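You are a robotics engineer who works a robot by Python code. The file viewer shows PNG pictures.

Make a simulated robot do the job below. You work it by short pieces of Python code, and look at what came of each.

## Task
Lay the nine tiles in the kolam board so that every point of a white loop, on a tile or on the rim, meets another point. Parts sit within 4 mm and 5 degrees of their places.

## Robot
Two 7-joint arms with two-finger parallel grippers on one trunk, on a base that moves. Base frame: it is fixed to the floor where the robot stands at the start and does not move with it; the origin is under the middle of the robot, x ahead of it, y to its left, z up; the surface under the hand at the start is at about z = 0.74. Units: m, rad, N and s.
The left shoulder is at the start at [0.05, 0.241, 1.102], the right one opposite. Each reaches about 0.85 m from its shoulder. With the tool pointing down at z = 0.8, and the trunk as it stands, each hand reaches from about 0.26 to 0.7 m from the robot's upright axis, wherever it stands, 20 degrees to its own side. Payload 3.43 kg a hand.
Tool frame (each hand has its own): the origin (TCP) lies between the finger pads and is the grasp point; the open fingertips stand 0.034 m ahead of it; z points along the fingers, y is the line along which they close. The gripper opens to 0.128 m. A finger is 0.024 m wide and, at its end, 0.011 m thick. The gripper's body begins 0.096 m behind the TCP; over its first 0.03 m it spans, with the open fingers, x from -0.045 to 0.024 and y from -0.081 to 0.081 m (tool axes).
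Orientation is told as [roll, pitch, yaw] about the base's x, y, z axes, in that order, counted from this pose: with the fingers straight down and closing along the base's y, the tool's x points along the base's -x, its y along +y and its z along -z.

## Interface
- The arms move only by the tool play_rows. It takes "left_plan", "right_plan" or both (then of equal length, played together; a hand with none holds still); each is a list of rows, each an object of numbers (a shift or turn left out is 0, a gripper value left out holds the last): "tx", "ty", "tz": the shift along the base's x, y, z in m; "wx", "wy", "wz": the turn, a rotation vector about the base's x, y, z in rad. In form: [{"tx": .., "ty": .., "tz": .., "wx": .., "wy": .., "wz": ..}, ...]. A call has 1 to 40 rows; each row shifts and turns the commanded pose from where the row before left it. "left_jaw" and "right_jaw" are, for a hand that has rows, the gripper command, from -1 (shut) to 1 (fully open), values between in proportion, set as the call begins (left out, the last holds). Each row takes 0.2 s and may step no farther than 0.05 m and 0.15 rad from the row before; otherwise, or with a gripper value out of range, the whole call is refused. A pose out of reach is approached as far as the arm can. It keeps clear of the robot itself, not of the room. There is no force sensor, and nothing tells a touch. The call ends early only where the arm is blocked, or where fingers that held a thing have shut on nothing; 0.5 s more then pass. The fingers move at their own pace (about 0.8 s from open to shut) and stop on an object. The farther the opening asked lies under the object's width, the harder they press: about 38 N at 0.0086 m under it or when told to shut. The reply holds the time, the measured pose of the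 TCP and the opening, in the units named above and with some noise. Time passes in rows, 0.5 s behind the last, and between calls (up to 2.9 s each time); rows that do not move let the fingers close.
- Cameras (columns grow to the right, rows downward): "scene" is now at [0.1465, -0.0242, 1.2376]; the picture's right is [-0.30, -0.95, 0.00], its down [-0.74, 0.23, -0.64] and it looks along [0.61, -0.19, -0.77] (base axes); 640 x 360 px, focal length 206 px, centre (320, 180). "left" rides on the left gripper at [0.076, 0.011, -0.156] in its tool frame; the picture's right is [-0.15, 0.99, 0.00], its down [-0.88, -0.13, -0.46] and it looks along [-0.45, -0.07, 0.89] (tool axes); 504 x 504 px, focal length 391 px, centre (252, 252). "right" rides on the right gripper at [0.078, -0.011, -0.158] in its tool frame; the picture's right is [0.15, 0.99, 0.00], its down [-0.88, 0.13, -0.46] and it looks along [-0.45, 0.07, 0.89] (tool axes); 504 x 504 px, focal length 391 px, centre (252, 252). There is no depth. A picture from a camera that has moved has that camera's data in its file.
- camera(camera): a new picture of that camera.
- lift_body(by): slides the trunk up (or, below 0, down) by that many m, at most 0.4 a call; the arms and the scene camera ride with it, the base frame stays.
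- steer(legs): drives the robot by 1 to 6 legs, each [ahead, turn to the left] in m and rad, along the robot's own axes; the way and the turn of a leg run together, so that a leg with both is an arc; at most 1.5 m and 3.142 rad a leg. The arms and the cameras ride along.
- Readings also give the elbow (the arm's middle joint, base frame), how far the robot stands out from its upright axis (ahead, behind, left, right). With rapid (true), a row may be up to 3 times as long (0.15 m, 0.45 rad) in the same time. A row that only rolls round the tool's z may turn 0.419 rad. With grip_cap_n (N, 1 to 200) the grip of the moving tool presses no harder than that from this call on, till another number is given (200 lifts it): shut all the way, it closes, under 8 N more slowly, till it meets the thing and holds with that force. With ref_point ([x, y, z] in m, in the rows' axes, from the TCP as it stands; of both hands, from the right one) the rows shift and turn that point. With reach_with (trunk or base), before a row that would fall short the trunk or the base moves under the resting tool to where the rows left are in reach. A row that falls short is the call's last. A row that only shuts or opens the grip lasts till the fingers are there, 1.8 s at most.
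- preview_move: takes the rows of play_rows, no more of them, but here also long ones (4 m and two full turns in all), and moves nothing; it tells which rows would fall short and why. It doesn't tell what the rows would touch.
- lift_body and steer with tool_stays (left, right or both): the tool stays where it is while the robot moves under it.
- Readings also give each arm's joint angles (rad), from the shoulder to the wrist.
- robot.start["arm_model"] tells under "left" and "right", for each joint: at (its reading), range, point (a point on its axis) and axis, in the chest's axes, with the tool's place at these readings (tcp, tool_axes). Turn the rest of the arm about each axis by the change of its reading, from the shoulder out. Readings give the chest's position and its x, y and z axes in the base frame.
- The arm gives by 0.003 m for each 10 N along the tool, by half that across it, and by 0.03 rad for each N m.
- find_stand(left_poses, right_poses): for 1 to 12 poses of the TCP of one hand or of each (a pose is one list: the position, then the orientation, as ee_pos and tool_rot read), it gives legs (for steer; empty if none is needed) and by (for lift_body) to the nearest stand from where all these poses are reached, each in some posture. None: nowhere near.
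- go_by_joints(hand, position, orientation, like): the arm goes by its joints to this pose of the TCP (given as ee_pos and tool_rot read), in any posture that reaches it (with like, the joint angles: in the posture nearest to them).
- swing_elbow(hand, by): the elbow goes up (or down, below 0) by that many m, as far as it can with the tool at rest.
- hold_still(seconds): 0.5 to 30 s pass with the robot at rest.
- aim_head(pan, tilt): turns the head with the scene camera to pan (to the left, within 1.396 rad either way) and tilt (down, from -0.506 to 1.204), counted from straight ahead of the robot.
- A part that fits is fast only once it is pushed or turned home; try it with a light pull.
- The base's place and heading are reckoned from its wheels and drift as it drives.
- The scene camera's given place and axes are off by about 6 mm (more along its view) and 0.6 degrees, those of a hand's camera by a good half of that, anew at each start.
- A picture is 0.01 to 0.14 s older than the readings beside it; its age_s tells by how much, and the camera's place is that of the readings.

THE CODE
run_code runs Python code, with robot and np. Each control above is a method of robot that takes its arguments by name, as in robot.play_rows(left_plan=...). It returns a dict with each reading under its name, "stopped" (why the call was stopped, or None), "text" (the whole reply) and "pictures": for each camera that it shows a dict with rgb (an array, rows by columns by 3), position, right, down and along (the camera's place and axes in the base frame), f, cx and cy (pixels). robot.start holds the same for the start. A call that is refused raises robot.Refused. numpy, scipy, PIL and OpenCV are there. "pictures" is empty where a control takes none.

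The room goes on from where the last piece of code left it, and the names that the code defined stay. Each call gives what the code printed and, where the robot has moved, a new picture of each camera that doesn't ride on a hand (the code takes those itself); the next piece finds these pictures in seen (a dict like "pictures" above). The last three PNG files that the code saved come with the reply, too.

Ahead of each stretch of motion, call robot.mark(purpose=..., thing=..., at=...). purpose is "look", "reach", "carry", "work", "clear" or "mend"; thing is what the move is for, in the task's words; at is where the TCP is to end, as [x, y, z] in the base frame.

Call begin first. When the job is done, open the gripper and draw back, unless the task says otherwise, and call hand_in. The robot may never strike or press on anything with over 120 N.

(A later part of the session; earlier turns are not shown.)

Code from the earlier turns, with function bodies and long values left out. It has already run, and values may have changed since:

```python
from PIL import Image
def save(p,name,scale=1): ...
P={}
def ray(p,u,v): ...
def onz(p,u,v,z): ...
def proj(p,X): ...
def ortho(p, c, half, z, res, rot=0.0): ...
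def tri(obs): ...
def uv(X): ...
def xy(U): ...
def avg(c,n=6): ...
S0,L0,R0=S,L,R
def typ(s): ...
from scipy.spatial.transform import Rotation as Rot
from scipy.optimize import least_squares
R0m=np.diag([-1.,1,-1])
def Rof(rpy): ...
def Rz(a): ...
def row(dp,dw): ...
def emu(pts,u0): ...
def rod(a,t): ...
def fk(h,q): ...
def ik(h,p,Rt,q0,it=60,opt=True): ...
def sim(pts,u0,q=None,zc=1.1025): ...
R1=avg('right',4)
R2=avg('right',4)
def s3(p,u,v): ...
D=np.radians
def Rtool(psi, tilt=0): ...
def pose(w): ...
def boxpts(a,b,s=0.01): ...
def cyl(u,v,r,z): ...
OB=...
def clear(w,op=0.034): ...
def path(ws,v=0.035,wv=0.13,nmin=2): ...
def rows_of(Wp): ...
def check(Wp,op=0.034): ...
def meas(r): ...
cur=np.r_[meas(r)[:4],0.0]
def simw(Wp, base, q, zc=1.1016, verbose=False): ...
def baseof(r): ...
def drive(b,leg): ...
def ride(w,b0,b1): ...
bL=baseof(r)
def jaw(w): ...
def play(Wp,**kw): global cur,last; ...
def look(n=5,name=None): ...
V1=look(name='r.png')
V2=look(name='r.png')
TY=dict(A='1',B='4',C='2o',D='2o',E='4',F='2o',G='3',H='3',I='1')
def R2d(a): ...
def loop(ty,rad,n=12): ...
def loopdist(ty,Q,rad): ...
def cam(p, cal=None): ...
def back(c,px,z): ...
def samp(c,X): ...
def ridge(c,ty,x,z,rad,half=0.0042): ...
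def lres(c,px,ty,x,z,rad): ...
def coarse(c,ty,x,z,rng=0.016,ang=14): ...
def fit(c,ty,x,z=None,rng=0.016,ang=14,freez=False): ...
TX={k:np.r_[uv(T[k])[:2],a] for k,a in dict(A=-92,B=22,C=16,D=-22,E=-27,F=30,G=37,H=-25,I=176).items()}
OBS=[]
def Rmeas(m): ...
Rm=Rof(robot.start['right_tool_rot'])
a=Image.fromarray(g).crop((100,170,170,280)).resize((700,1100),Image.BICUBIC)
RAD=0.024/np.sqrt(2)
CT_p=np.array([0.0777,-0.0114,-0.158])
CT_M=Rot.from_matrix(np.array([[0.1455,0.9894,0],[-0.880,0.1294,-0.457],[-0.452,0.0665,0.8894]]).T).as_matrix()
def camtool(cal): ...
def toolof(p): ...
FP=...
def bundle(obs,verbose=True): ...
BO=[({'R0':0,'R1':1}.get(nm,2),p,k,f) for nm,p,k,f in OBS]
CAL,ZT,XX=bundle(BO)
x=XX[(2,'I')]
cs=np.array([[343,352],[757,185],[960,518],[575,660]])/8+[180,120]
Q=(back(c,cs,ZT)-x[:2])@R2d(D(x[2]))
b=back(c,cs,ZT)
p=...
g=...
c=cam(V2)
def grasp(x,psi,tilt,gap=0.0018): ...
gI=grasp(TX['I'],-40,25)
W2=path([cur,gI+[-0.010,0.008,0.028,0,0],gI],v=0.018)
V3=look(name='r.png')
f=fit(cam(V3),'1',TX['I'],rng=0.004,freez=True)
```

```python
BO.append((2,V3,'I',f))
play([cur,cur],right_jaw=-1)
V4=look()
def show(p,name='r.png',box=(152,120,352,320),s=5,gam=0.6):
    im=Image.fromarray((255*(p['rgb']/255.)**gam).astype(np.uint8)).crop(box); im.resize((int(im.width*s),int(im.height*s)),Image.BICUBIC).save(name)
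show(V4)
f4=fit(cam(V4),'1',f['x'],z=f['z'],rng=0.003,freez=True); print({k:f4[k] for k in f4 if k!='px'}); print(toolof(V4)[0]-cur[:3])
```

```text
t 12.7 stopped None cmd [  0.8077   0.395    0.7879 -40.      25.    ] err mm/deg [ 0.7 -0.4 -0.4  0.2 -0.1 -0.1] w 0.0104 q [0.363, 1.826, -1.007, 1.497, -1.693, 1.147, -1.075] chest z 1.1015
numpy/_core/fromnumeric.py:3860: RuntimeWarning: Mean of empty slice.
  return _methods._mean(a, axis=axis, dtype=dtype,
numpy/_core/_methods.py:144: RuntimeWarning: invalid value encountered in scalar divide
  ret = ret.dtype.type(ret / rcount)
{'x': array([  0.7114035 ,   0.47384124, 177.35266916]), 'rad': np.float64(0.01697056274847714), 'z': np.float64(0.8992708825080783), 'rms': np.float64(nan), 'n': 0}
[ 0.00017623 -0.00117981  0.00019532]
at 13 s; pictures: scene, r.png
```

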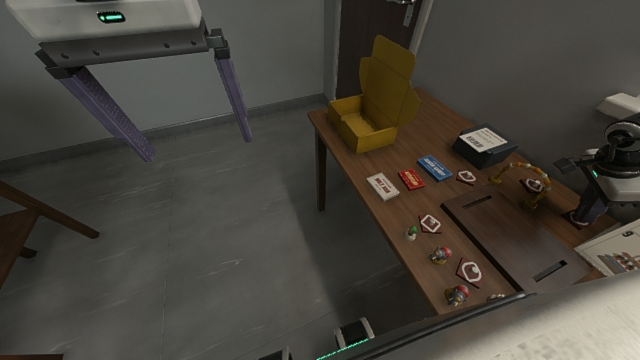

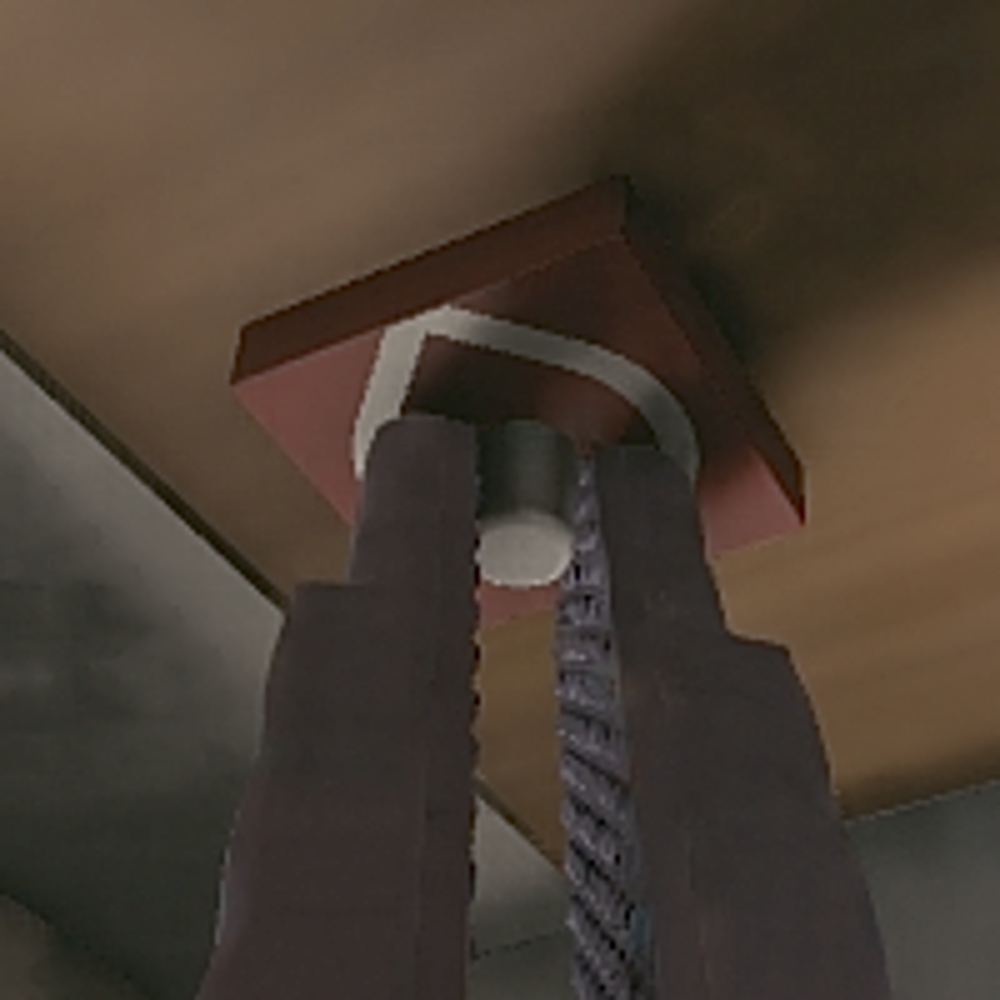

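```python
import inspect
def ridge(c,ty,x,z,rad,half=0.0042):
    Pp,N=loop(ty,rad); Rm=R2d(D(x[2])); Pp=Pp@Rm.T+x[:2]; N=N@Rm.T
    s=np.linspace(-half,half,43); XY=Pp[:,None]+N[:,None]*s[None,:,None]
    col=samp(c,np.concatenate([XY,np.full(XY.shape[:2]+(1,),z)],-1)); out=[]
    for i in range(len(Pp)):
        g=col[i,:,1]; j=g.argmax(); hi=g[j]; lo=max(g[:j+1].min(),g[j:].min())
        if hi<18 or lo>0.6*hi or col[i,j,1]<0.8*col[i,j,0] or col[i].sum(1).min()<3: continue
        if col[i,:2,0].sum()<1.35*col[i,:2,1].sum() or col[i,-2:,0].sum()<1.35*col[i,-2:,1].sum(): continue
        th=(hi+lo)/2; a=j;b=j
        while a>0 and g[a]>th: a-=1
        while b<len(s)-1 and g[b]>th: b+=1
        if g[a]>th or g[b]>th: continue
        sa=np.interp(th,[g[a],g[a+1]],[s[a],s[a+1]]); sb=np.interp(th,[g[b],g[b-1]],[s[b],s[b-1]])
        if not 0.0026<sb-sa<0.0048: continue
        out.append(np.r_[Pp[i]+N[i]*(sa+sb)/2,z,sb-sa])
    if len(out)<6: return np.zeros((0,2))
    out=np.array(out); out=out[abs(out[:,3]-np.median(out[:,3]))<0.0005]
    return proj(c,out[:,:3])
def fit3(c,ty,x,z,rng=0.003,ang=7):
    x=np.array(x,float)
    if rng: x=coarse(c,ty,x,z,rng,ang)
    for it in range(3):
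        px=ridge(c,ty,x,z,RAD)
        if len(px)<8: return None
        s=least_squares(lambda y:lres(c,px,ty,y,z,RAD),x,loss='soft_l1',f_scale=0.15,x_scale=[1e-3,1e-3,1]); x=s.x
    return dict(x=x,z=z,px=px,rms=np.sqrt(np.mean(s.fun**2)),n=len(px))
def pf(f): print(None if f is None else (f['x'].round(4),round(float(f['z']),4),round(float(f['rms']),2),f['n']))
f4=fit3(cam(V4),'1',f['x'],f['z']); pf(f); pf(f4)
c1=[0.68,0.42,0.95,-62,25]; leg=[-0.3,-0.6]
Wp=path([cur,cur+[-0.006,0.005,0.028,0,0],[0.765,0.415,0.885,-40,25],c1],v=0.03)
ck=check(Wp,0.012); ck2=check([ride(c1,bL,drive(bL,np.array(leg)*s)) for s in np.linspace(0,1,30)],0.04)
print(ck,ck2,ride(c1,bL,drive(bL,leg)),robot.preview_move(right_plan=rows_of(Wp))['text'])
assert min(list(ck.values())+[1])>0.02 and min(list(ck2.values())+[1])>0.04
robot.mark(purpose='carry',thing='one-point tile to the near right place of the kolam board',at=list(xy([0.61,-0.325,0.792])))
play(Wp)
V5=look(); show(V5)
assert last['right_grip_width']>0.008
last=robot.steer(legs=[leg]); print(last['text'])
bR=baseof(last); cur=ride(cur,bL,bR); print(bR,cur,meas(last))
V6=look(name='r2.png')
```

```text
(array([  0.8165,   0.3862, 176.458 ]), 0.7492, 0.07, 62)
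(array([  0.8164,   0.3862, 176.5661]), 0.7492, 0.07, 29)
{'card': np.float64(0.035), 'sill': np.float64(0.041), 'arch': np.float64(0.045)} {} [  0.56257173  -0.23283427   0.95       -96.37746771  25.        ] every row is in reach
t 15.0 stopped None cmd [  0.68   0.42   0.95 -62.    25.  ] err mm/deg [ 1.7 -0.1  0.4  0.   0.2 -0.1] w 0.0104 q [0.408, 2.012, -0.578, 1.817, -1.44, 1.728, -0.569] chest z 1.1018
t: 18.1
left_ee_pos: [0.2707, 0.3019, 1.0555]
left_tool_rot: [0.0, -0.001, 0.606]
left_grip_width: 0.1281
left_joint angles: [1.796, 0.379, -1.255, 1.581, -1.34, 1.958, -1.861]
left_elbow: [0.0423, 0.4585, 1.1731]
right_ee_pos: [0.4858, -0.3759, 0.952]
right_tool_rot: [0.005, -0.431, -1.964]
right_grip_width: 0.0
right_joint angles: [0.424, 2.025, -0.597, 1.824, -1.436, 1.714, -0.576]
right_elbow: [0.2669, -0.4337, 1.2211]
trunk travel left (down, up): [-0.273, 0.129]
robot x, y, heading: [-0.0443, -0.0117, 0.601]
stands out: [0.479, 0.28, 0.405, 0.646]
chest position: [-0.0423, -0.0109, 1.1016]
chest axes: [[0.8217, 0.5699, -0.0001], [-0.5699, 0.8217, 0.0], [0.0, 0.0, 1.0]]
head pan, tilt: [-0.305, 0.881]
stopped in leg 1: the held thing left the tool; the commanded pose is now the measured one
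[-0.0366765  -0.02372623 53.19295272] [  0.57842499  -0.20208576   0.95       -94.19612581  25.        ] [  0.57979098  -0.20284198   0.952      -94.07966996  24.69448097   0.2864789 ]
at 18 s; pictures: scene, r.png, r2.png
```

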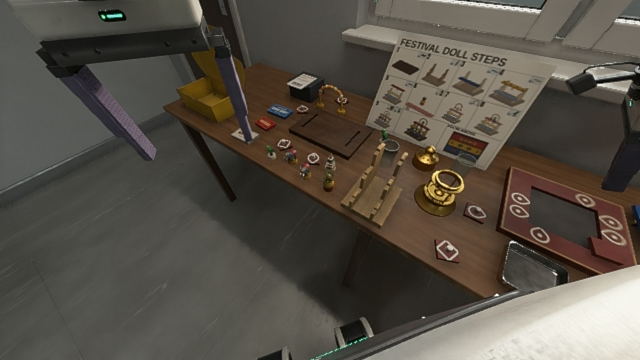

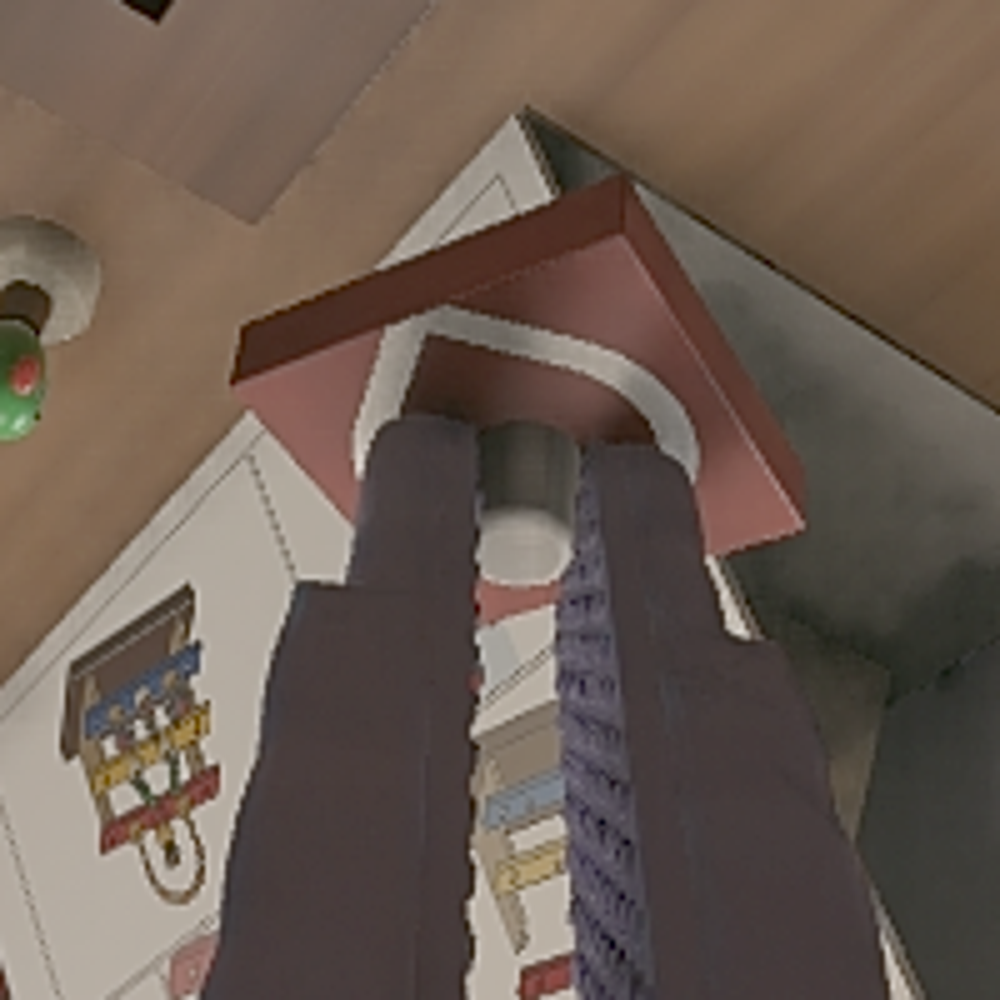

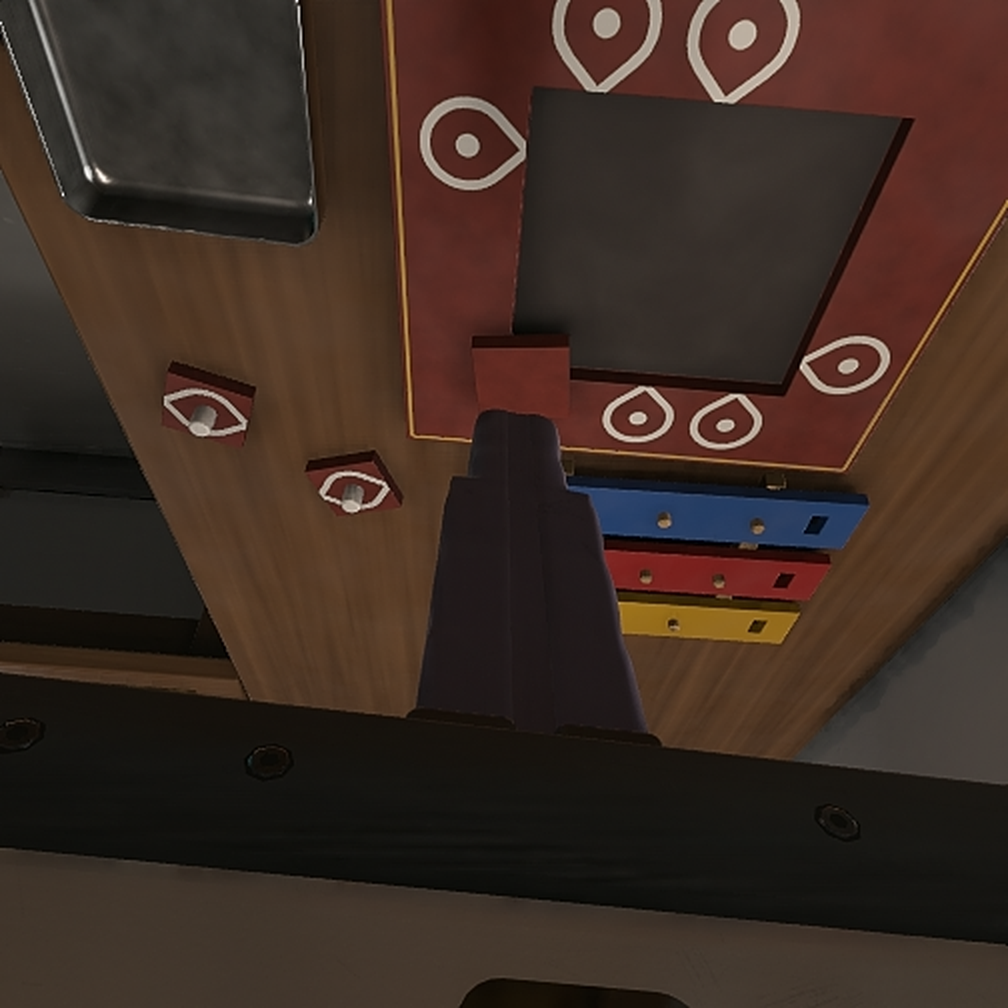

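```python
c4=cam(V4); c5=dict(c4,rgb=V5['rgb']); pf(fit3(c4,'1',f4['x'],f4['z'])); pf(fit3(c5,'1',f4['x'],f4['z']))
S3=avg('scene',8)
def orth(c,ctr,half,z,res): return ortho(c,ctr,half,z,res,0.0)
Z6=np.zeros(6)
a=orth(cam(S0,Z6),(0.6,0.05),(0.28,0.62),0.745,0.0008); b=orth(cam(S3,Z6),(0.6,0.05),(0.28,0.62),0.745,0.0008)
Image.fromarray(np.vstack([a,b])).save('c1.png')
show(V6,'c2.png',(215,145,315,225),14,0.7)
show(S3,'c3.png',(570,215,640,285),16,0.7)
```

```text
(array([  0.8164,   0.3862, 176.5614]), 0.7492, 0.07, 29)
(array([  0.8164,   0.3864, 177.6897]), 0.7492, 0.08, 37)
at 18 s; pictures: c1.png, c2.png, c3.png
```

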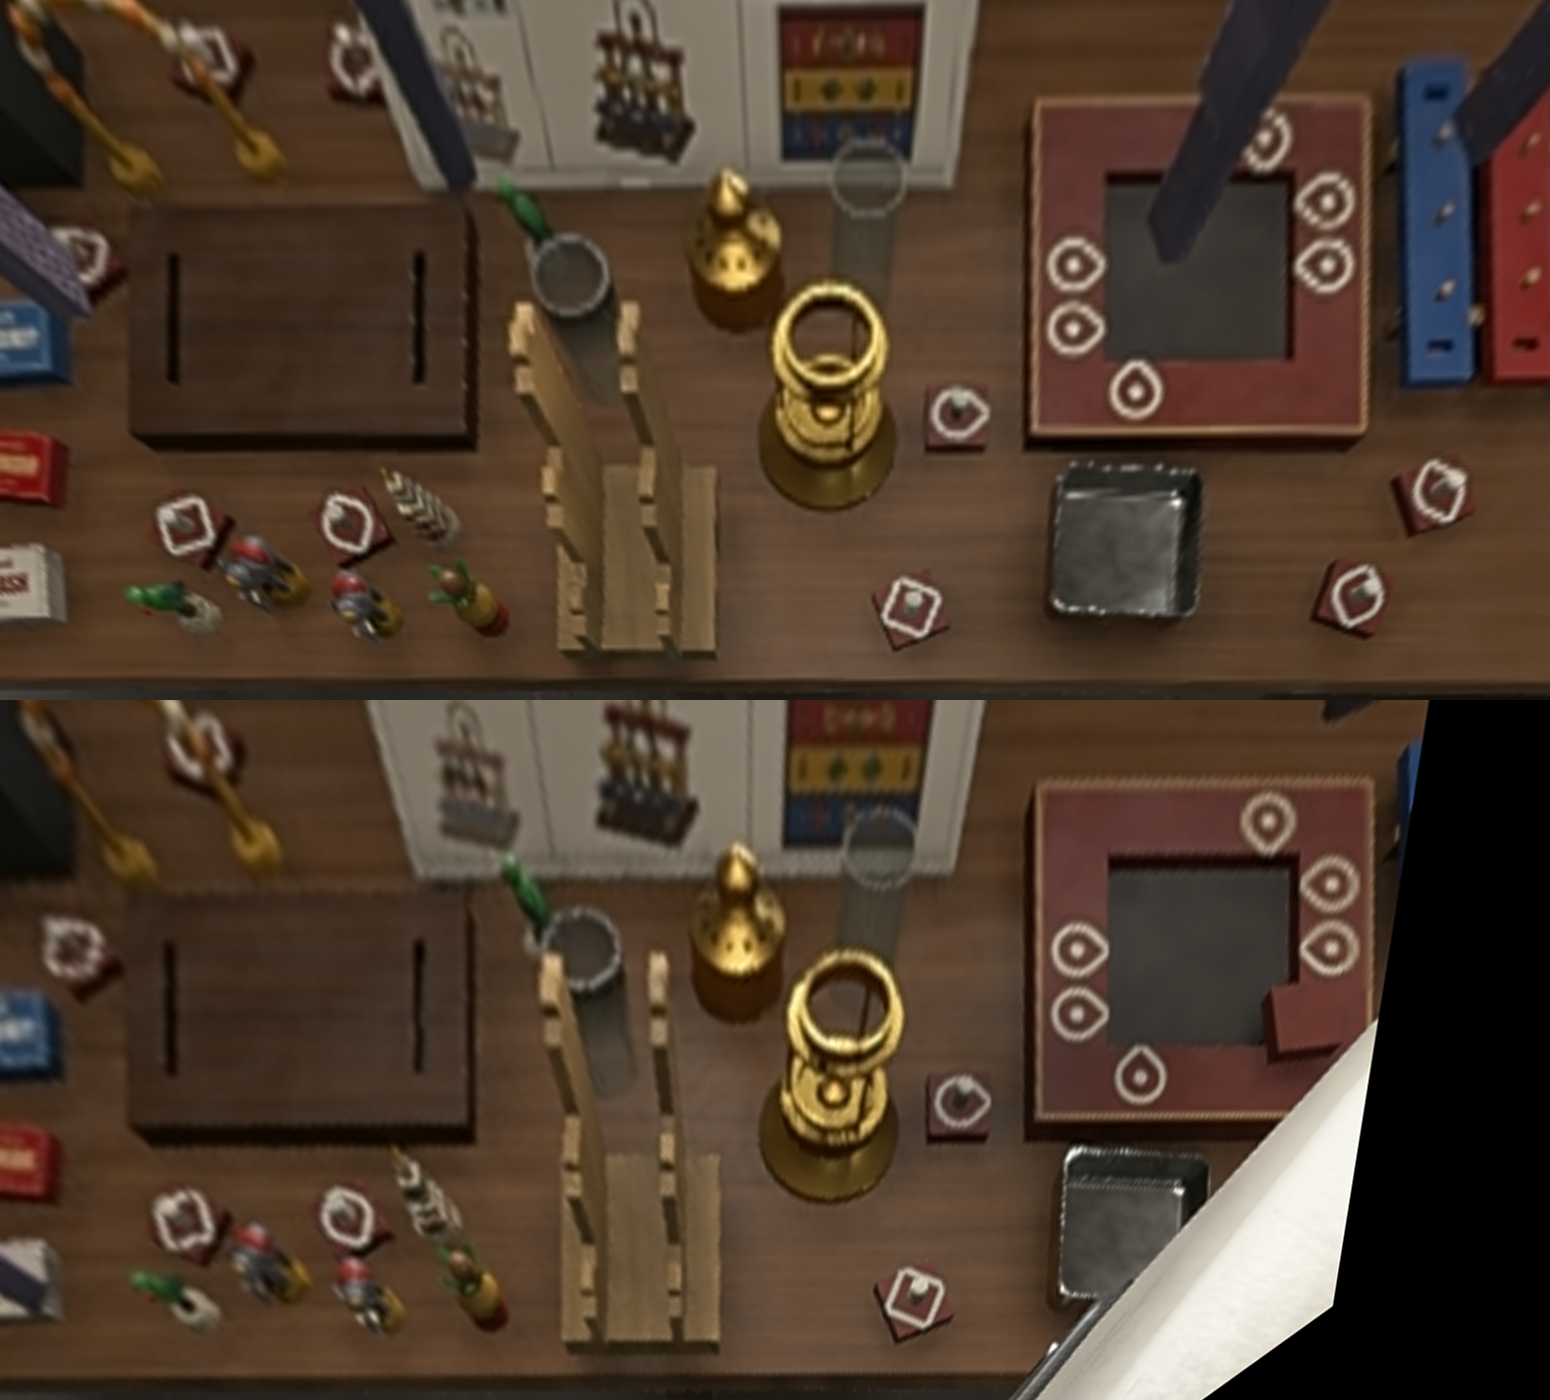

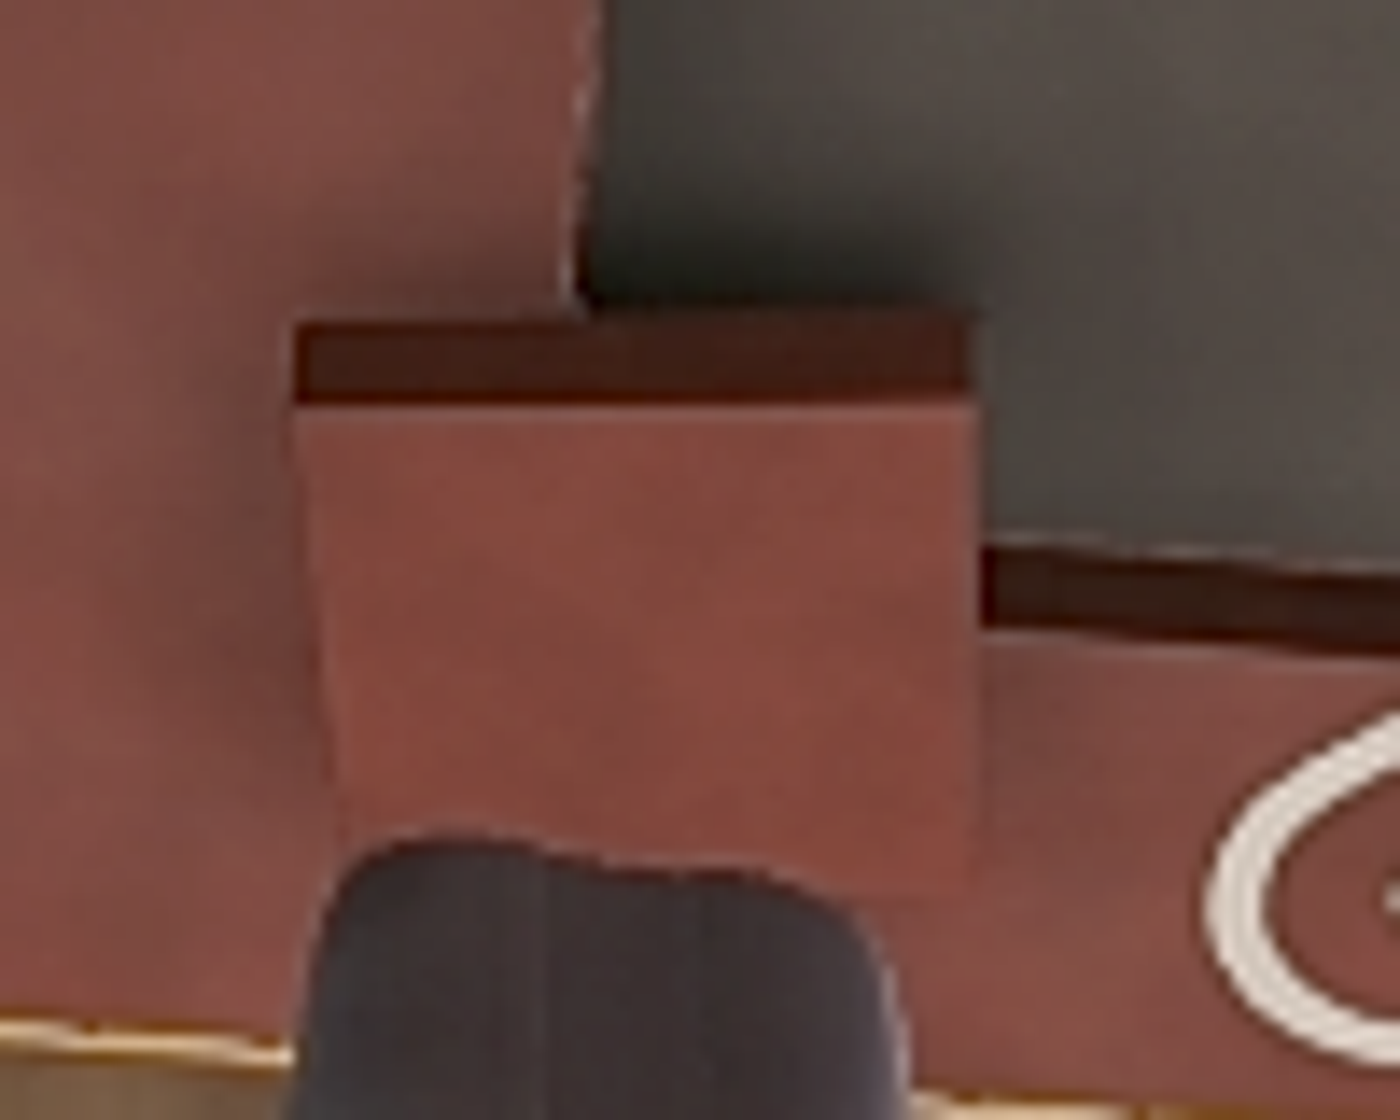

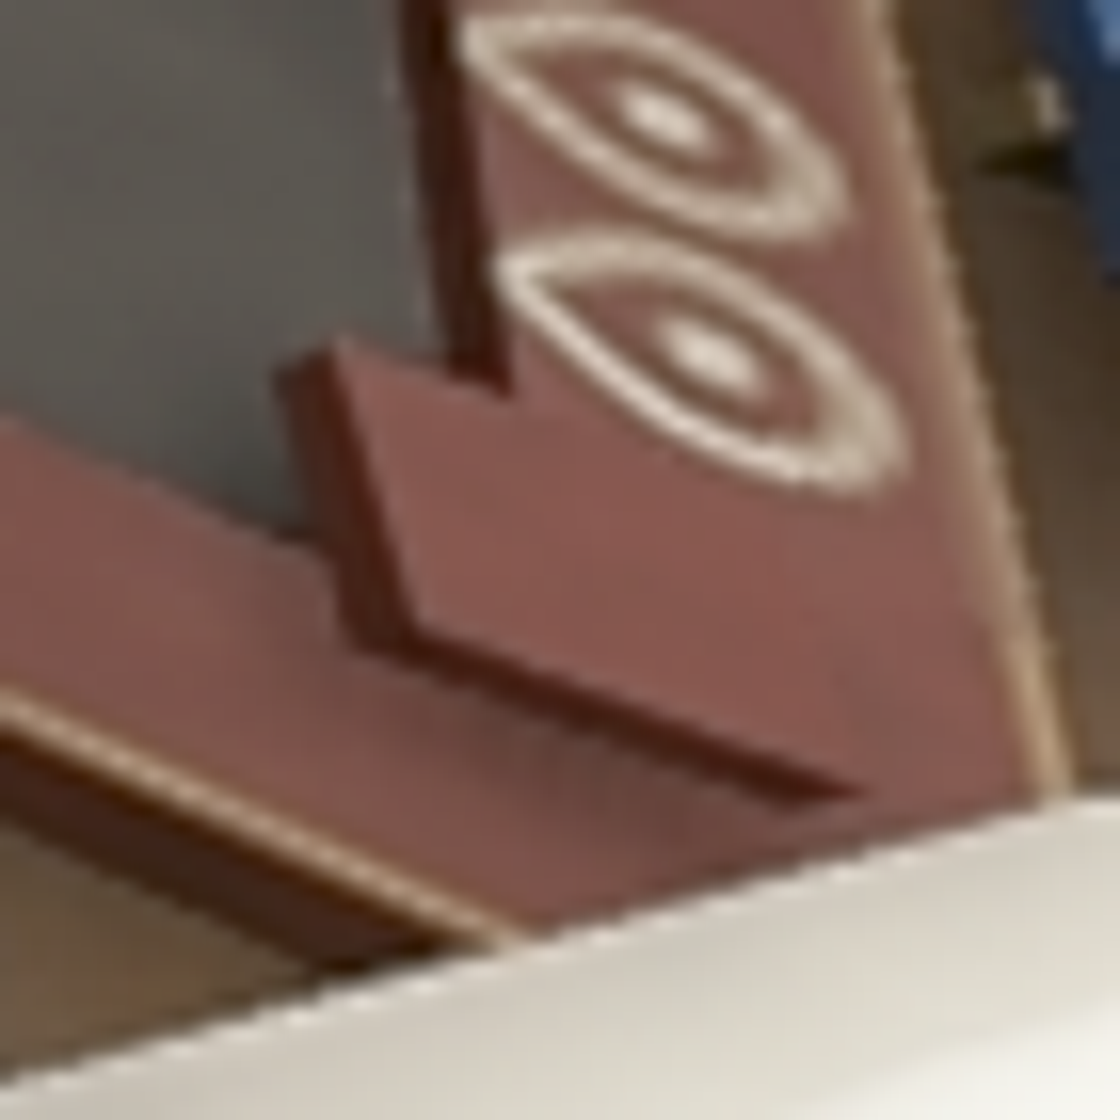

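```python
RIM=[(0,.096,-90),(-.048,.096,-90),(-.096,.048,0),(.048,-.096,90),(0,-.096,90),(.096,-.048,180)]
def b2t(B,x): return np.r_[B[:2]+R2d(D(B[2]))@np.array(x[:2]),B[2]+x[2]]
def t2b(B,x): return np.r_[R2d(-D(B[2]))@(np.array(x[:2])-B[:2]),x[2]-B[2]]
c=cam(V6); ZB=0.754
B=np.array([0.655,-0.275,0.])
for x in RIM:
    f_=fit(c,'1',b2t(B,x),z=ZB); print(f_['x'].round(4),round(f_['rad'],5),f_['n'])
def fitboard(c,B,z,rng=0.004,freez=False,extra=()):
    B=np.array(B,float); items=[('1',x) for x in RIM]+list(extra)
    if rng:
        PP=[];NN=[]
        for ty,x in items:
            Pp,N=loop(ty,RAD,3); Rm=R2d(D(x[2])); PP.append(Pp@Rm.T+np.array(x[:2])); NN.append(N@Rm.T)
        Pp=np.vstack(PP); N=np.vstack(NN); best=(-1e9,)
        g=np.arange(-rng,rng+1e-6,0.001); G=np.stack(np.meshgrid(g,g),-1).reshape(-1,1,2)+B[:2]
        for a in B[2]+np.arange(-2,2.1,0.5):
            Rm=R2d(D(a)); ff=lambda Q: samp(c,np.concatenate([G+Q@Rm.T,np.full((len(G),len(Q),1),z)],-1))[...,1]
            sc=np.clip(ff(Pp)-np.maximum(ff(Pp+N*.0035),ff(Pp-N*.0035)),-5,60).sum(1); i=sc.argmax()
            if sc[i]>best[0]: best=(sc[i],np.r_[G[i,0],a])
        B=best[1]
    for it in range(2):
        pxs=[ridge(c,ty,b2t(B,x),z,RAD) for ty,x in items]
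        fun=lambda y:np.concatenate([lres(c,px,ty,b2t(y[:3],x),y[3] if freez else z,RAD) for px,(ty,x) in zip(pxs,items) if len(px)])
        s=least_squares(fun,np.r_[B,z] if freez else B,loss='soft_l1',f_scale=0.15,x_scale=[1e-3,1e-3,1,1e-3][:3+freez]); B=s.x[:3]; z=s.x[3] if freez else z
    return dict(x=B,z=z,pxs=pxs,rms=np.sqrt(np.mean(s.fun**2)),n=[len(p) for p in pxs])
fb=fitboard(c,B,ZB,0.02,True); pf(fb); B=fb['x']; ZB=fb['z']
for px in [(534,86),(915,119),(789,395)]: print(t2b(B,np.r_[back(c,np.array([px])/2,ZB)[0],0])*1e3)
pA=np.array([[1100,635],[1100,555]])/14+[215,145]
print('right wall',t2b(B,np.r_[back(c,pA[:1],ZB)[0],0])*1e3,[t2b(B,np.r_[back(c,pA[1:],ZB-h)[0],0])[1]*1e3 for h in (0.008,0.009,0.01)])
for k in 'CD':
    f_=fit(c,'2o',TX[k]); pf(f_); TX[k]=f_['x']
cS=cam(S3,Z6)
# shift the scene camera so that two rim dots agree
dots=np.array([[662,118],[710,360]])/16+[570,215]
off=np.mean([b2t(B,RIM[3])[:2],b2t(B,RIM[4])[:2]]-back(cS,dots,ZB),0); cS['position']=cS['position']+np.r_[off,0]; print(off)
h=0.0233
def tres(y):
    Rm=Rot.from_rotvec(y[3:6]).as_matrix(); X=lambda q:y[:3]+np.array(q)@Rm.T; t=y[6]
    r1=proj(c,X([[-h,h,0],[h,h,0],[h,-h,0],[-h,h,-t],[h,h,-t]]))-(np.array([[295,408],[977,400],[968,895],[295,320],[972,305]])/14+[215,145])
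    r2=proj(cS,X([[-h,h,0],[h,h,0],[-h,-h,0],[-h,h,-t],[h,h,-t]]))-(np.array([[418,622],[335,340],[865,792],[350,650],[275,372]])/16+[570,215])
    return np.r_[r1.ravel(),r2.ravel()]
s=least_squares(tres,[0.59,-0.345,0.775,0.3,0,0,0.008],x_scale='jac'); print(s.x.round(4),np.degrees(s.x[3:6]),s.fun.round(1))
FLp=s.x[:3]; FLR=Rot.from_rotvec(s.x[3:6]).as_matrix(); print(FLR.round(3)); print('knob end',FLp+FLR@[0,0,-0.022],'low corners',FLp+FLR@[h,-h,-.008],FLp+FLR@[-h,-h,-.008])
```

```text
[  0.6495  -0.1696 -90.0219] 0.01732 64
[  0.6006  -0.1699 -90.0168] 0.01732 58
[ 0.5519 -0.2191 -0.0109] 0.01723 96
[ 0.6996 -0.365  90.8729] 0.01727 93
[ 0.6507 -0.3652 90.6689] 0.01726 92
[  0.7482  -0.3158 180.5624] 0.01727 96
(array([ 0.6487, -0.2636,  0.3562]), 0.7598, 0.09, [64, 58, 96, 94, 93, 96])
[ -71.58176077   72.96580882 -356.20815151]
[  72.20626268   72.67126297 -356.20815151]
[  73.92684018  -70.19305754 -356.20815151]
right wall [ -31.24338965  -71.55225468 -356.20815151] [np.float64(-70.86146487692452), np.float64(-71.74859140791882), np.float64(-72.63571793891307)]
(array([ 0.4845, -0.4555, 19.7119]), 0.7502, 0.14, 73)
(array([  0.4035,  -0.3942, -19.015 ]), 0.7502, 0.1, 73)
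[-0.01393139  0.02151723]
[ 0.5839 -0.3297  0.7721 -0.0166 -0.0044  0.1218  0.0097] [-0.95320406 -0.25154555  6.97945742] [-0.1 -0.5 -0.4 -0.2 -0.1 -0.5  0.7 -0.6 -0.   0.1  0.6 -0.1  0.6  0.4  0.4 -0.6  0.5 -0.3  0.3  0.1]
[[ 0.993 -0.121 -0.005]
 [ 0.122  0.992  0.016]
 [ 0.003 -0.017  1.   ]]
knob end [ 0.58402536 -0.33004378  0.75008991] low corners [ 0.60990728 -0.35010735  0.76455918] [ 0.56365304 -0.35577129  0.76440227]
at 18 s; pictures: none, as the robot has not moved
```

```python
tp_,tR=toolof(V6); e=np.degrees(Rot.from_matrix(tR@R0m).as_euler('xyz')); print(tp_,e)
cur=np.r_[tp_,e[2],-e[1]]
Pc=FLp-[0,0,0.0045]
def at(pt,tpt,psi,tilt): return np.r_[np.array(pt)-Rtool(psi,tilt)@np.array(tpt),psi,tilt]
q0=np.array(last['right_joint angles'])
def longrows(ws):
    W=[ws[0]]
    for a,b in zip(ws[:-1],ws[1:]):
        n=max(1,int(np.ceil(np.linalg.norm((np.array(b)-a)[3:])/25)))
        W+=[np.array(a)+(np.array(b)-a)*(i+1)/n for i in range(n)]
    return rows_of(W)
for psi in (-173,-83):
    tg=[0,0,0.024]; print(psi)
    St=np.array([0.625,-0.27,0.774])
    ws=[cur,at(Pc+[0,0,0.03],[0,0,0.07],psi,-55),at(Pc,tg,psi,-55),at(Pc+[0,0,0.04],tg,psi,-55),at(St+[0,0,0.03],tg,psi,35),at(St,tg,psi,35),at(St+[0,0,0.05],tg,psi,20),at(St,[0,0,0.08],psi,-62),at(St,[0,0,0.04],psi,-62),at(St,[0,0,0.04],psi,28)]
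    q=q0
    for a,b in zip(ws[:-1],ws[1:]): q=simw(path([a,b]),bR,q)
    rs=longrows(ws); print(len(rs),robot.preview_move(right_plan=rs)['text'])
```

```text
[ 0.57880028 -0.2030898   0.95157002] [  0.20596843 -24.70330522 -94.13814829]
-173
end [   0.527   -0.337    0.838 -173.     -55.   ] [ 0.64  2.4  -2.18  2.23 -1.13 -0.8  -0.11] margin 0.0 err 0.0749
end [   0.564   -0.332    0.781 -173.     -55.   ] [ 0.45  2.07 -2.08  2.06 -0.98 -0.99 -0.04] margin 0.23 err 0.0
end [   0.564   -0.332    0.821 -173.     -55.   ] [ 0.3   2.19 -1.97  2.14 -1.01 -0.98  0.04] margin 0.37 err 0.0
end [   0.639   -0.268    0.824 -173.      35.   ] [ 1.02  1.3  -1.06  0.41 -1.69  2.01 -0.13] margin 0.0 err 0.0134
end [   0.639   -0.268    0.794 -173.      35.   ] [ 1.11  1.22 -1.44  0.25 -1.43  1.95 -0.21] margin 0.0 err 0.0048
end [   0.633   -0.269    0.847 -173.      20.   ] [ 1.23  1.7  -1.43  1.08 -1.38  1.76  0.18] margin 0.07 err 0.0
end [   0.555   -0.279    0.812 -173.     -62.   ] [ 1.81  2.57 -2.27  2.36 -2.86  0.34  0.82] margin 0.0 err 0.2334
end [   0.59    -0.274    0.793 -173.     -62.   ] [ 1.94  2.57 -2.26  2.2  -2.86  0.41  0.85] margin 0.0 err 0.2369
end [   0.644   -0.268    0.809 -173.      28.   ] [ 0.84  1.46 -1.06  0.7  -1.45  1.86  0.02] margin 0.0 err 0.16
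22 right hand would fall short: row 11, 12 (row 11: joint 1 at its end (1 is at the shoulder); short by 0.003 m and 0.052 rad; another posture of the arm reaches the last pose; with reach_with the robot looks for a place from which the rows are in reach)
-83
end [  0.591  -0.387   0.838 -83.    -55.   ] [ 2.43  1.82 -2.57  0.03 -0.71  2.01 -2.38] margin 0.0 err 0.0319
end [  0.586  -0.349   0.781 -83.    -55.   ] [ 2.67  1.91 -2.56  0.05 -1.04  2.01 -2.39] margin 0.0 err 0.0322
end [  0.586  -0.349   0.821 -83.    -55.   ] [ 2.31  1.95 -2.22  0.31 -0.97  1.99 -2.23] margin 0.0 err 0.0082
end [  0.623  -0.256   0.824 -83.     35.   ] [ 0.88  1.74 -1.26  1.72 -1.93  1.65 -0.71] margin 0.02 err 0.0
end [  0.623  -0.256   0.794 -83.     35.   ] [ 0.82  1.7  -1.28  1.69 -1.94  1.57 -0.68] margin 0.36 err 0.0
end [  0.624  -0.262   0.847 -83.     20.   ] [ 0.88  1.91 -1.22  1.7  -1.67  1.45 -0.9 ] margin 0.44 err 0.0
end [  0.634  -0.34    0.812 -83.    -62.   ] [ 2.79  1.82 -2.57  0.03 -0.87  2.01 -2.3 ] margin 0.0 err 0.0664
end [  0.629  -0.305   0.793 -83.    -62.   ] [ 2.79  1.89 -2.57  0.08 -0.89  2.01 -2.25] margin 0.0 err 0.0673
end [  0.623  -0.251   0.809 -83.     28.   ] [ 1.42  1.77 -1.72  1.71 -1.94  1.62 -0.79] margin 0.0 err 0.0289
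21 right hand would fall short: row 4, 5, 16, 17, 18 (row 4: the arm is stretched; short by 0.015 m and 0.087 rad; another posture of the arm reaches the last pose; with reach_with the robot looks for a place from which the rows are in reach)
at 18 s; pictures: scene
```

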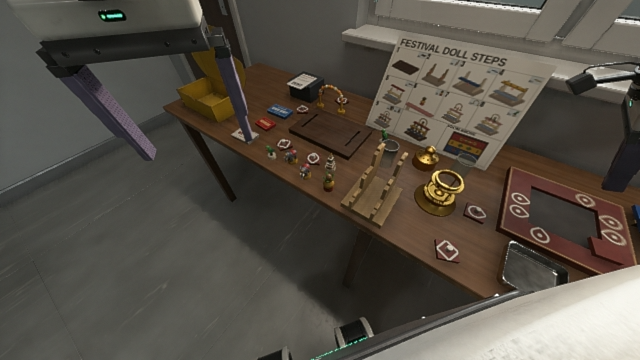

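```python
print('tray',back(c,np.array([[312,240],[75,215.]])/2,0.765))
OB['tray']=boxpts((0.385,-0.275,0.74),(0.505,-0.15,0.768))
OB['glass']=cyl(.63,-.012,.033,.835)
def simq(ws,base,q,zc=1.1016):
    Rb=Rz(D(base[2])); worst=9; emax=0
    for a,b in zip(ws[:-1],ws[1:]):
        n=max(1,int(np.linalg.norm((np.array(b)-a)[3:])/20),int(np.linalg.norm((np.array(b)-a)[:3])/0.08))
        for i in range(n):
            w=np.array(a)+(np.array(b)-a)*(i+1)/n
            q,e,mg,el=ik('right',Rb.T@(w[:3]-[base[0],base[1],zc]),Rb.T@Rtool(w[3],w[4]),q,16)
            worst=min(worst,mg); emax=max(emax,e)
    return q,worst,emax
tg=[0,0,0.026]
for t1 in (-40,-45,-50):
    ws=[cur,at(Pc+[0,0,0.05],tg,-83,t1),at(Pc,tg,-83,t1)]
    q,mg,e=simq(ws,bR,q0); print(t1,q.round(2),round(mg,2),round(e,4),robot.preview_move(right_plan=longrows(ws))['text'])
t1=-45
q1,_,_=simq([cur,at(Pc+[0,0,0.05],tg,-83,t1),at(Pc,tg,-83,t1)],bR,q0)
for St in ([0.61,-0.30,0.774],[0.61,-0.27,0.774],[0.548,-0.30,0.783],[0.548,-0.27,0.783],[0.47,-0.33,0.765]):
    St=np.array(St)
    for psi in (-83,-100,-115,-130):
        ws=[at(Pc,tg,-83,t1),at(St+[0,0,0.02],tg,psi,90+t1),at(St,tg,psi,90+t1),at(St+[0,0,0.05],tg,psi,20),at(St,[0,0,0.07],psi,-62),at(St,[0,0,0.04],psi,-62)]
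        q,mg,e=simq(ws,bR,q1); print(St,psi,round(mg,2),round(e,4),{k:float(v) for k,v in check(ws[1:],0.06).items()})
```

```text
tray [[ 0.485533   -0.26202569]
 [ 0.3827439  -0.2598959 ]]
-40 [ 1.63  2.01 -2.17  0.84 -0.57  1.51 -2.16] 0.34 0.0 every row is in reach
-45 [ 1.81  1.97 -2.33  0.67 -0.54  1.63 -2.22] 0.24 0.0 every row is in reach
-50 [ 2.2   1.96 -2.43  0.42 -0.75  1.82 -2.26] 0.13 0.0 every row is in reach
[ 0.61  -0.3    0.774] -83 0.0 0.1035 {'lamp': 0.031, 'glass': 0.02, 'tray': 0.058}
[ 0.61  -0.3    0.774] -100 0.16 0.0 {'glass': 0.012}
[ 0.61  -0.3    0.774] -115 0.06 0.0 {'card': 0.042, 'glass': 0.036, 'tray': 0.06}
[ 0.61  -0.3    0.774] -130 0.0 0.0149 {'card': 0.015, 'tray': 0.053}
[ 0.61  -0.27   0.774] -83 0.05 0.0825 {'lamp': 0.01, 'glass': 0.002, 'tray': 0.058}
[ 0.61  -0.27   0.774] -100 0.09 0.0 {'lamp': 0.047, 'glass': 0.0, 'tray': 0.057}
[ 0.61  -0.27   0.774] -115 0.0 0.0063 {'card': 0.037, 'glass': 0.018, 'tray': 0.05}
[ 0.61  -0.27   0.774] -130 0.0 0.0293 {'card': 0.001, 'tray': 0.041}
[ 0.548 -0.3    0.783] -83 0.0 0.0415 {'lamp': 0.033, 'tray': 0.02}
[ 0.548 -0.3    0.783] -100 0.2 0.0 {'lamp': 0.032, 'glass': 0.027, 'tray': 0.011}
[ 0.548 -0.3    0.783] -115 0.04 0.0 {'glass': 0.025, 'tray': 0.004}
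[ 0.548 -0.3    0.783] -130 0.0 0.0334 {'glass': 0.057, 'tray': 0.008}
[ 0.548 -0.27   0.783] -83 0.14 0.0 {'lamp': 0.012, 'tray': 0.002}
[ 0.548 -0.27   0.783] -100 0.19 0.0 {'lamp': 0.011, 'glass': 0.008, 'tray': 0.004}
[ 0.548 -0.27   0.783] -115 0.02 0.0 {'lamp': 0.055, 'glass': 0.005, 'tray': 0.005}
[ 0.548 -0.27   0.783] -130 0.0 0.0443 {'card': 0.058, 'glass': 0.033, 'tray': 0.009}
[ 0.47  -0.33   0.765] -83 0.04 0.0 {'tray': 0.021}
[ 0.47  -0.33   0.765] -100 0.03 0.0 {'lamp': 0.047, 'tray': 0.02}
[ 0.47  -0.33   0.765] -115 0.0 0.0175 {'lamp': 0.051, 'tray': 0.014}
[ 0.47  -0.33   0.765] -130 0.0 0.055 {'tray': 0.009}
at 18 s; pictures: scene
```

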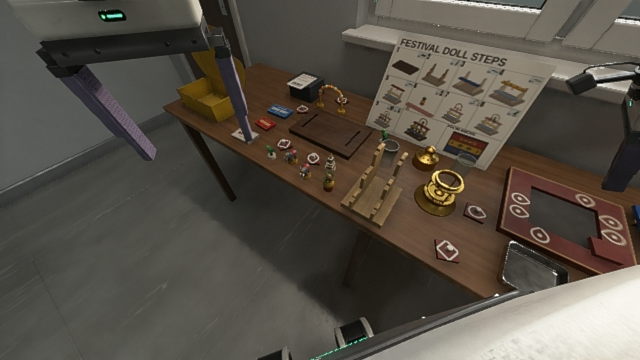

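```python
tg=[-0.007,0,0.029]; t1=-47
St=np.array([0.595,-0.362,0.7825])
for psi in (-105,-112,-120):
    ws=[cur,at(Pc+[0,0,0.04],tg,-83,t1),at(Pc,tg,-83,t1),at(Pc+[0,0,0.03],tg,-83,t1),at(St+[0,0,0.02],tg,psi,90+t1),at(St,tg,psi,90+t1),at(St+[0,0,0.02],tg,psi,0),at(St,[0,0,0.06],psi,-64),at(St,[0,0,0.04],psi,-64)]
    q,mg,e=simq(ws,bR,q0); print(St,psi,round(mg,2),round(e,4),{k:float(v) for k,v in check(ws[1:],0.06).items()},robot.preview_move(right_plan=longrows(ws))['text'])
hv=at(Pc+[0,0,0.035],tg,-83,t1)
Wp=path([cur,hv]); print(check(Wp,0.066))
pv=robot.preview_move(right_plan=rows_of(Wp))['text']; print(pv); assert 'every row' in pv
robot.mark(purpose='mend',thing='upturned tile: grip its edges',at=list(xy(at(Pc,tg,-83,t1)[:3])))
play(Wp,right_jaw=jaw(0.066))
V7=look(name='r.png')
fb=fitboard(cam(V7),B,ZB,0.005,True); pf(fb); print(toolof(V7)[0]-cur[:3])
o=orth(cam(V7),Pc,0.06,0.772,0.000125); Image.fromarray((255*(o/255.)**0.6).astype(np.uint8)).save('c1.png')
```

```text
[ 0.595  -0.362   0.7825] -105 0.11 0.0269 {'tray': 0.055} right hand would fall short: row 15, 16 (row 15: the arm is stretched; short by 0.005 m and 0.087 rad; the last pose is in reach with the trunk moved by -0.05 m; with reach_with the robot looks for a place from which the rows are in reach)
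[ 0.595  -0.362   0.7825] -112 0.23 0.0 {'tray': 0.055} every row is in reach
[ 0.595  -0.362   0.7825] -120 0.19 0.0 {'tray': 0.055} every row is in reach
{}
every row is in reach
t 20.8 stopped None cmd [  0.5859  -0.346    0.8275 -83.     -47.    ] err mm/deg [ 3.2  0.1 -0.9  0.3  0.2  0.5] w 0.0659 q [1.658, 1.991, -2.136, 0.716, -0.52, 1.682, -2.176] chest z 1.1016
(array([ 0.6489, -0.2618,  0.3977]), 0.7581, 0.11, [96, 95, 96, 21, 48, 73])
[ 0.00122829  0.00108678 -0.00135592]
at 21 s; pictures: scene, r.png, c1.png
```

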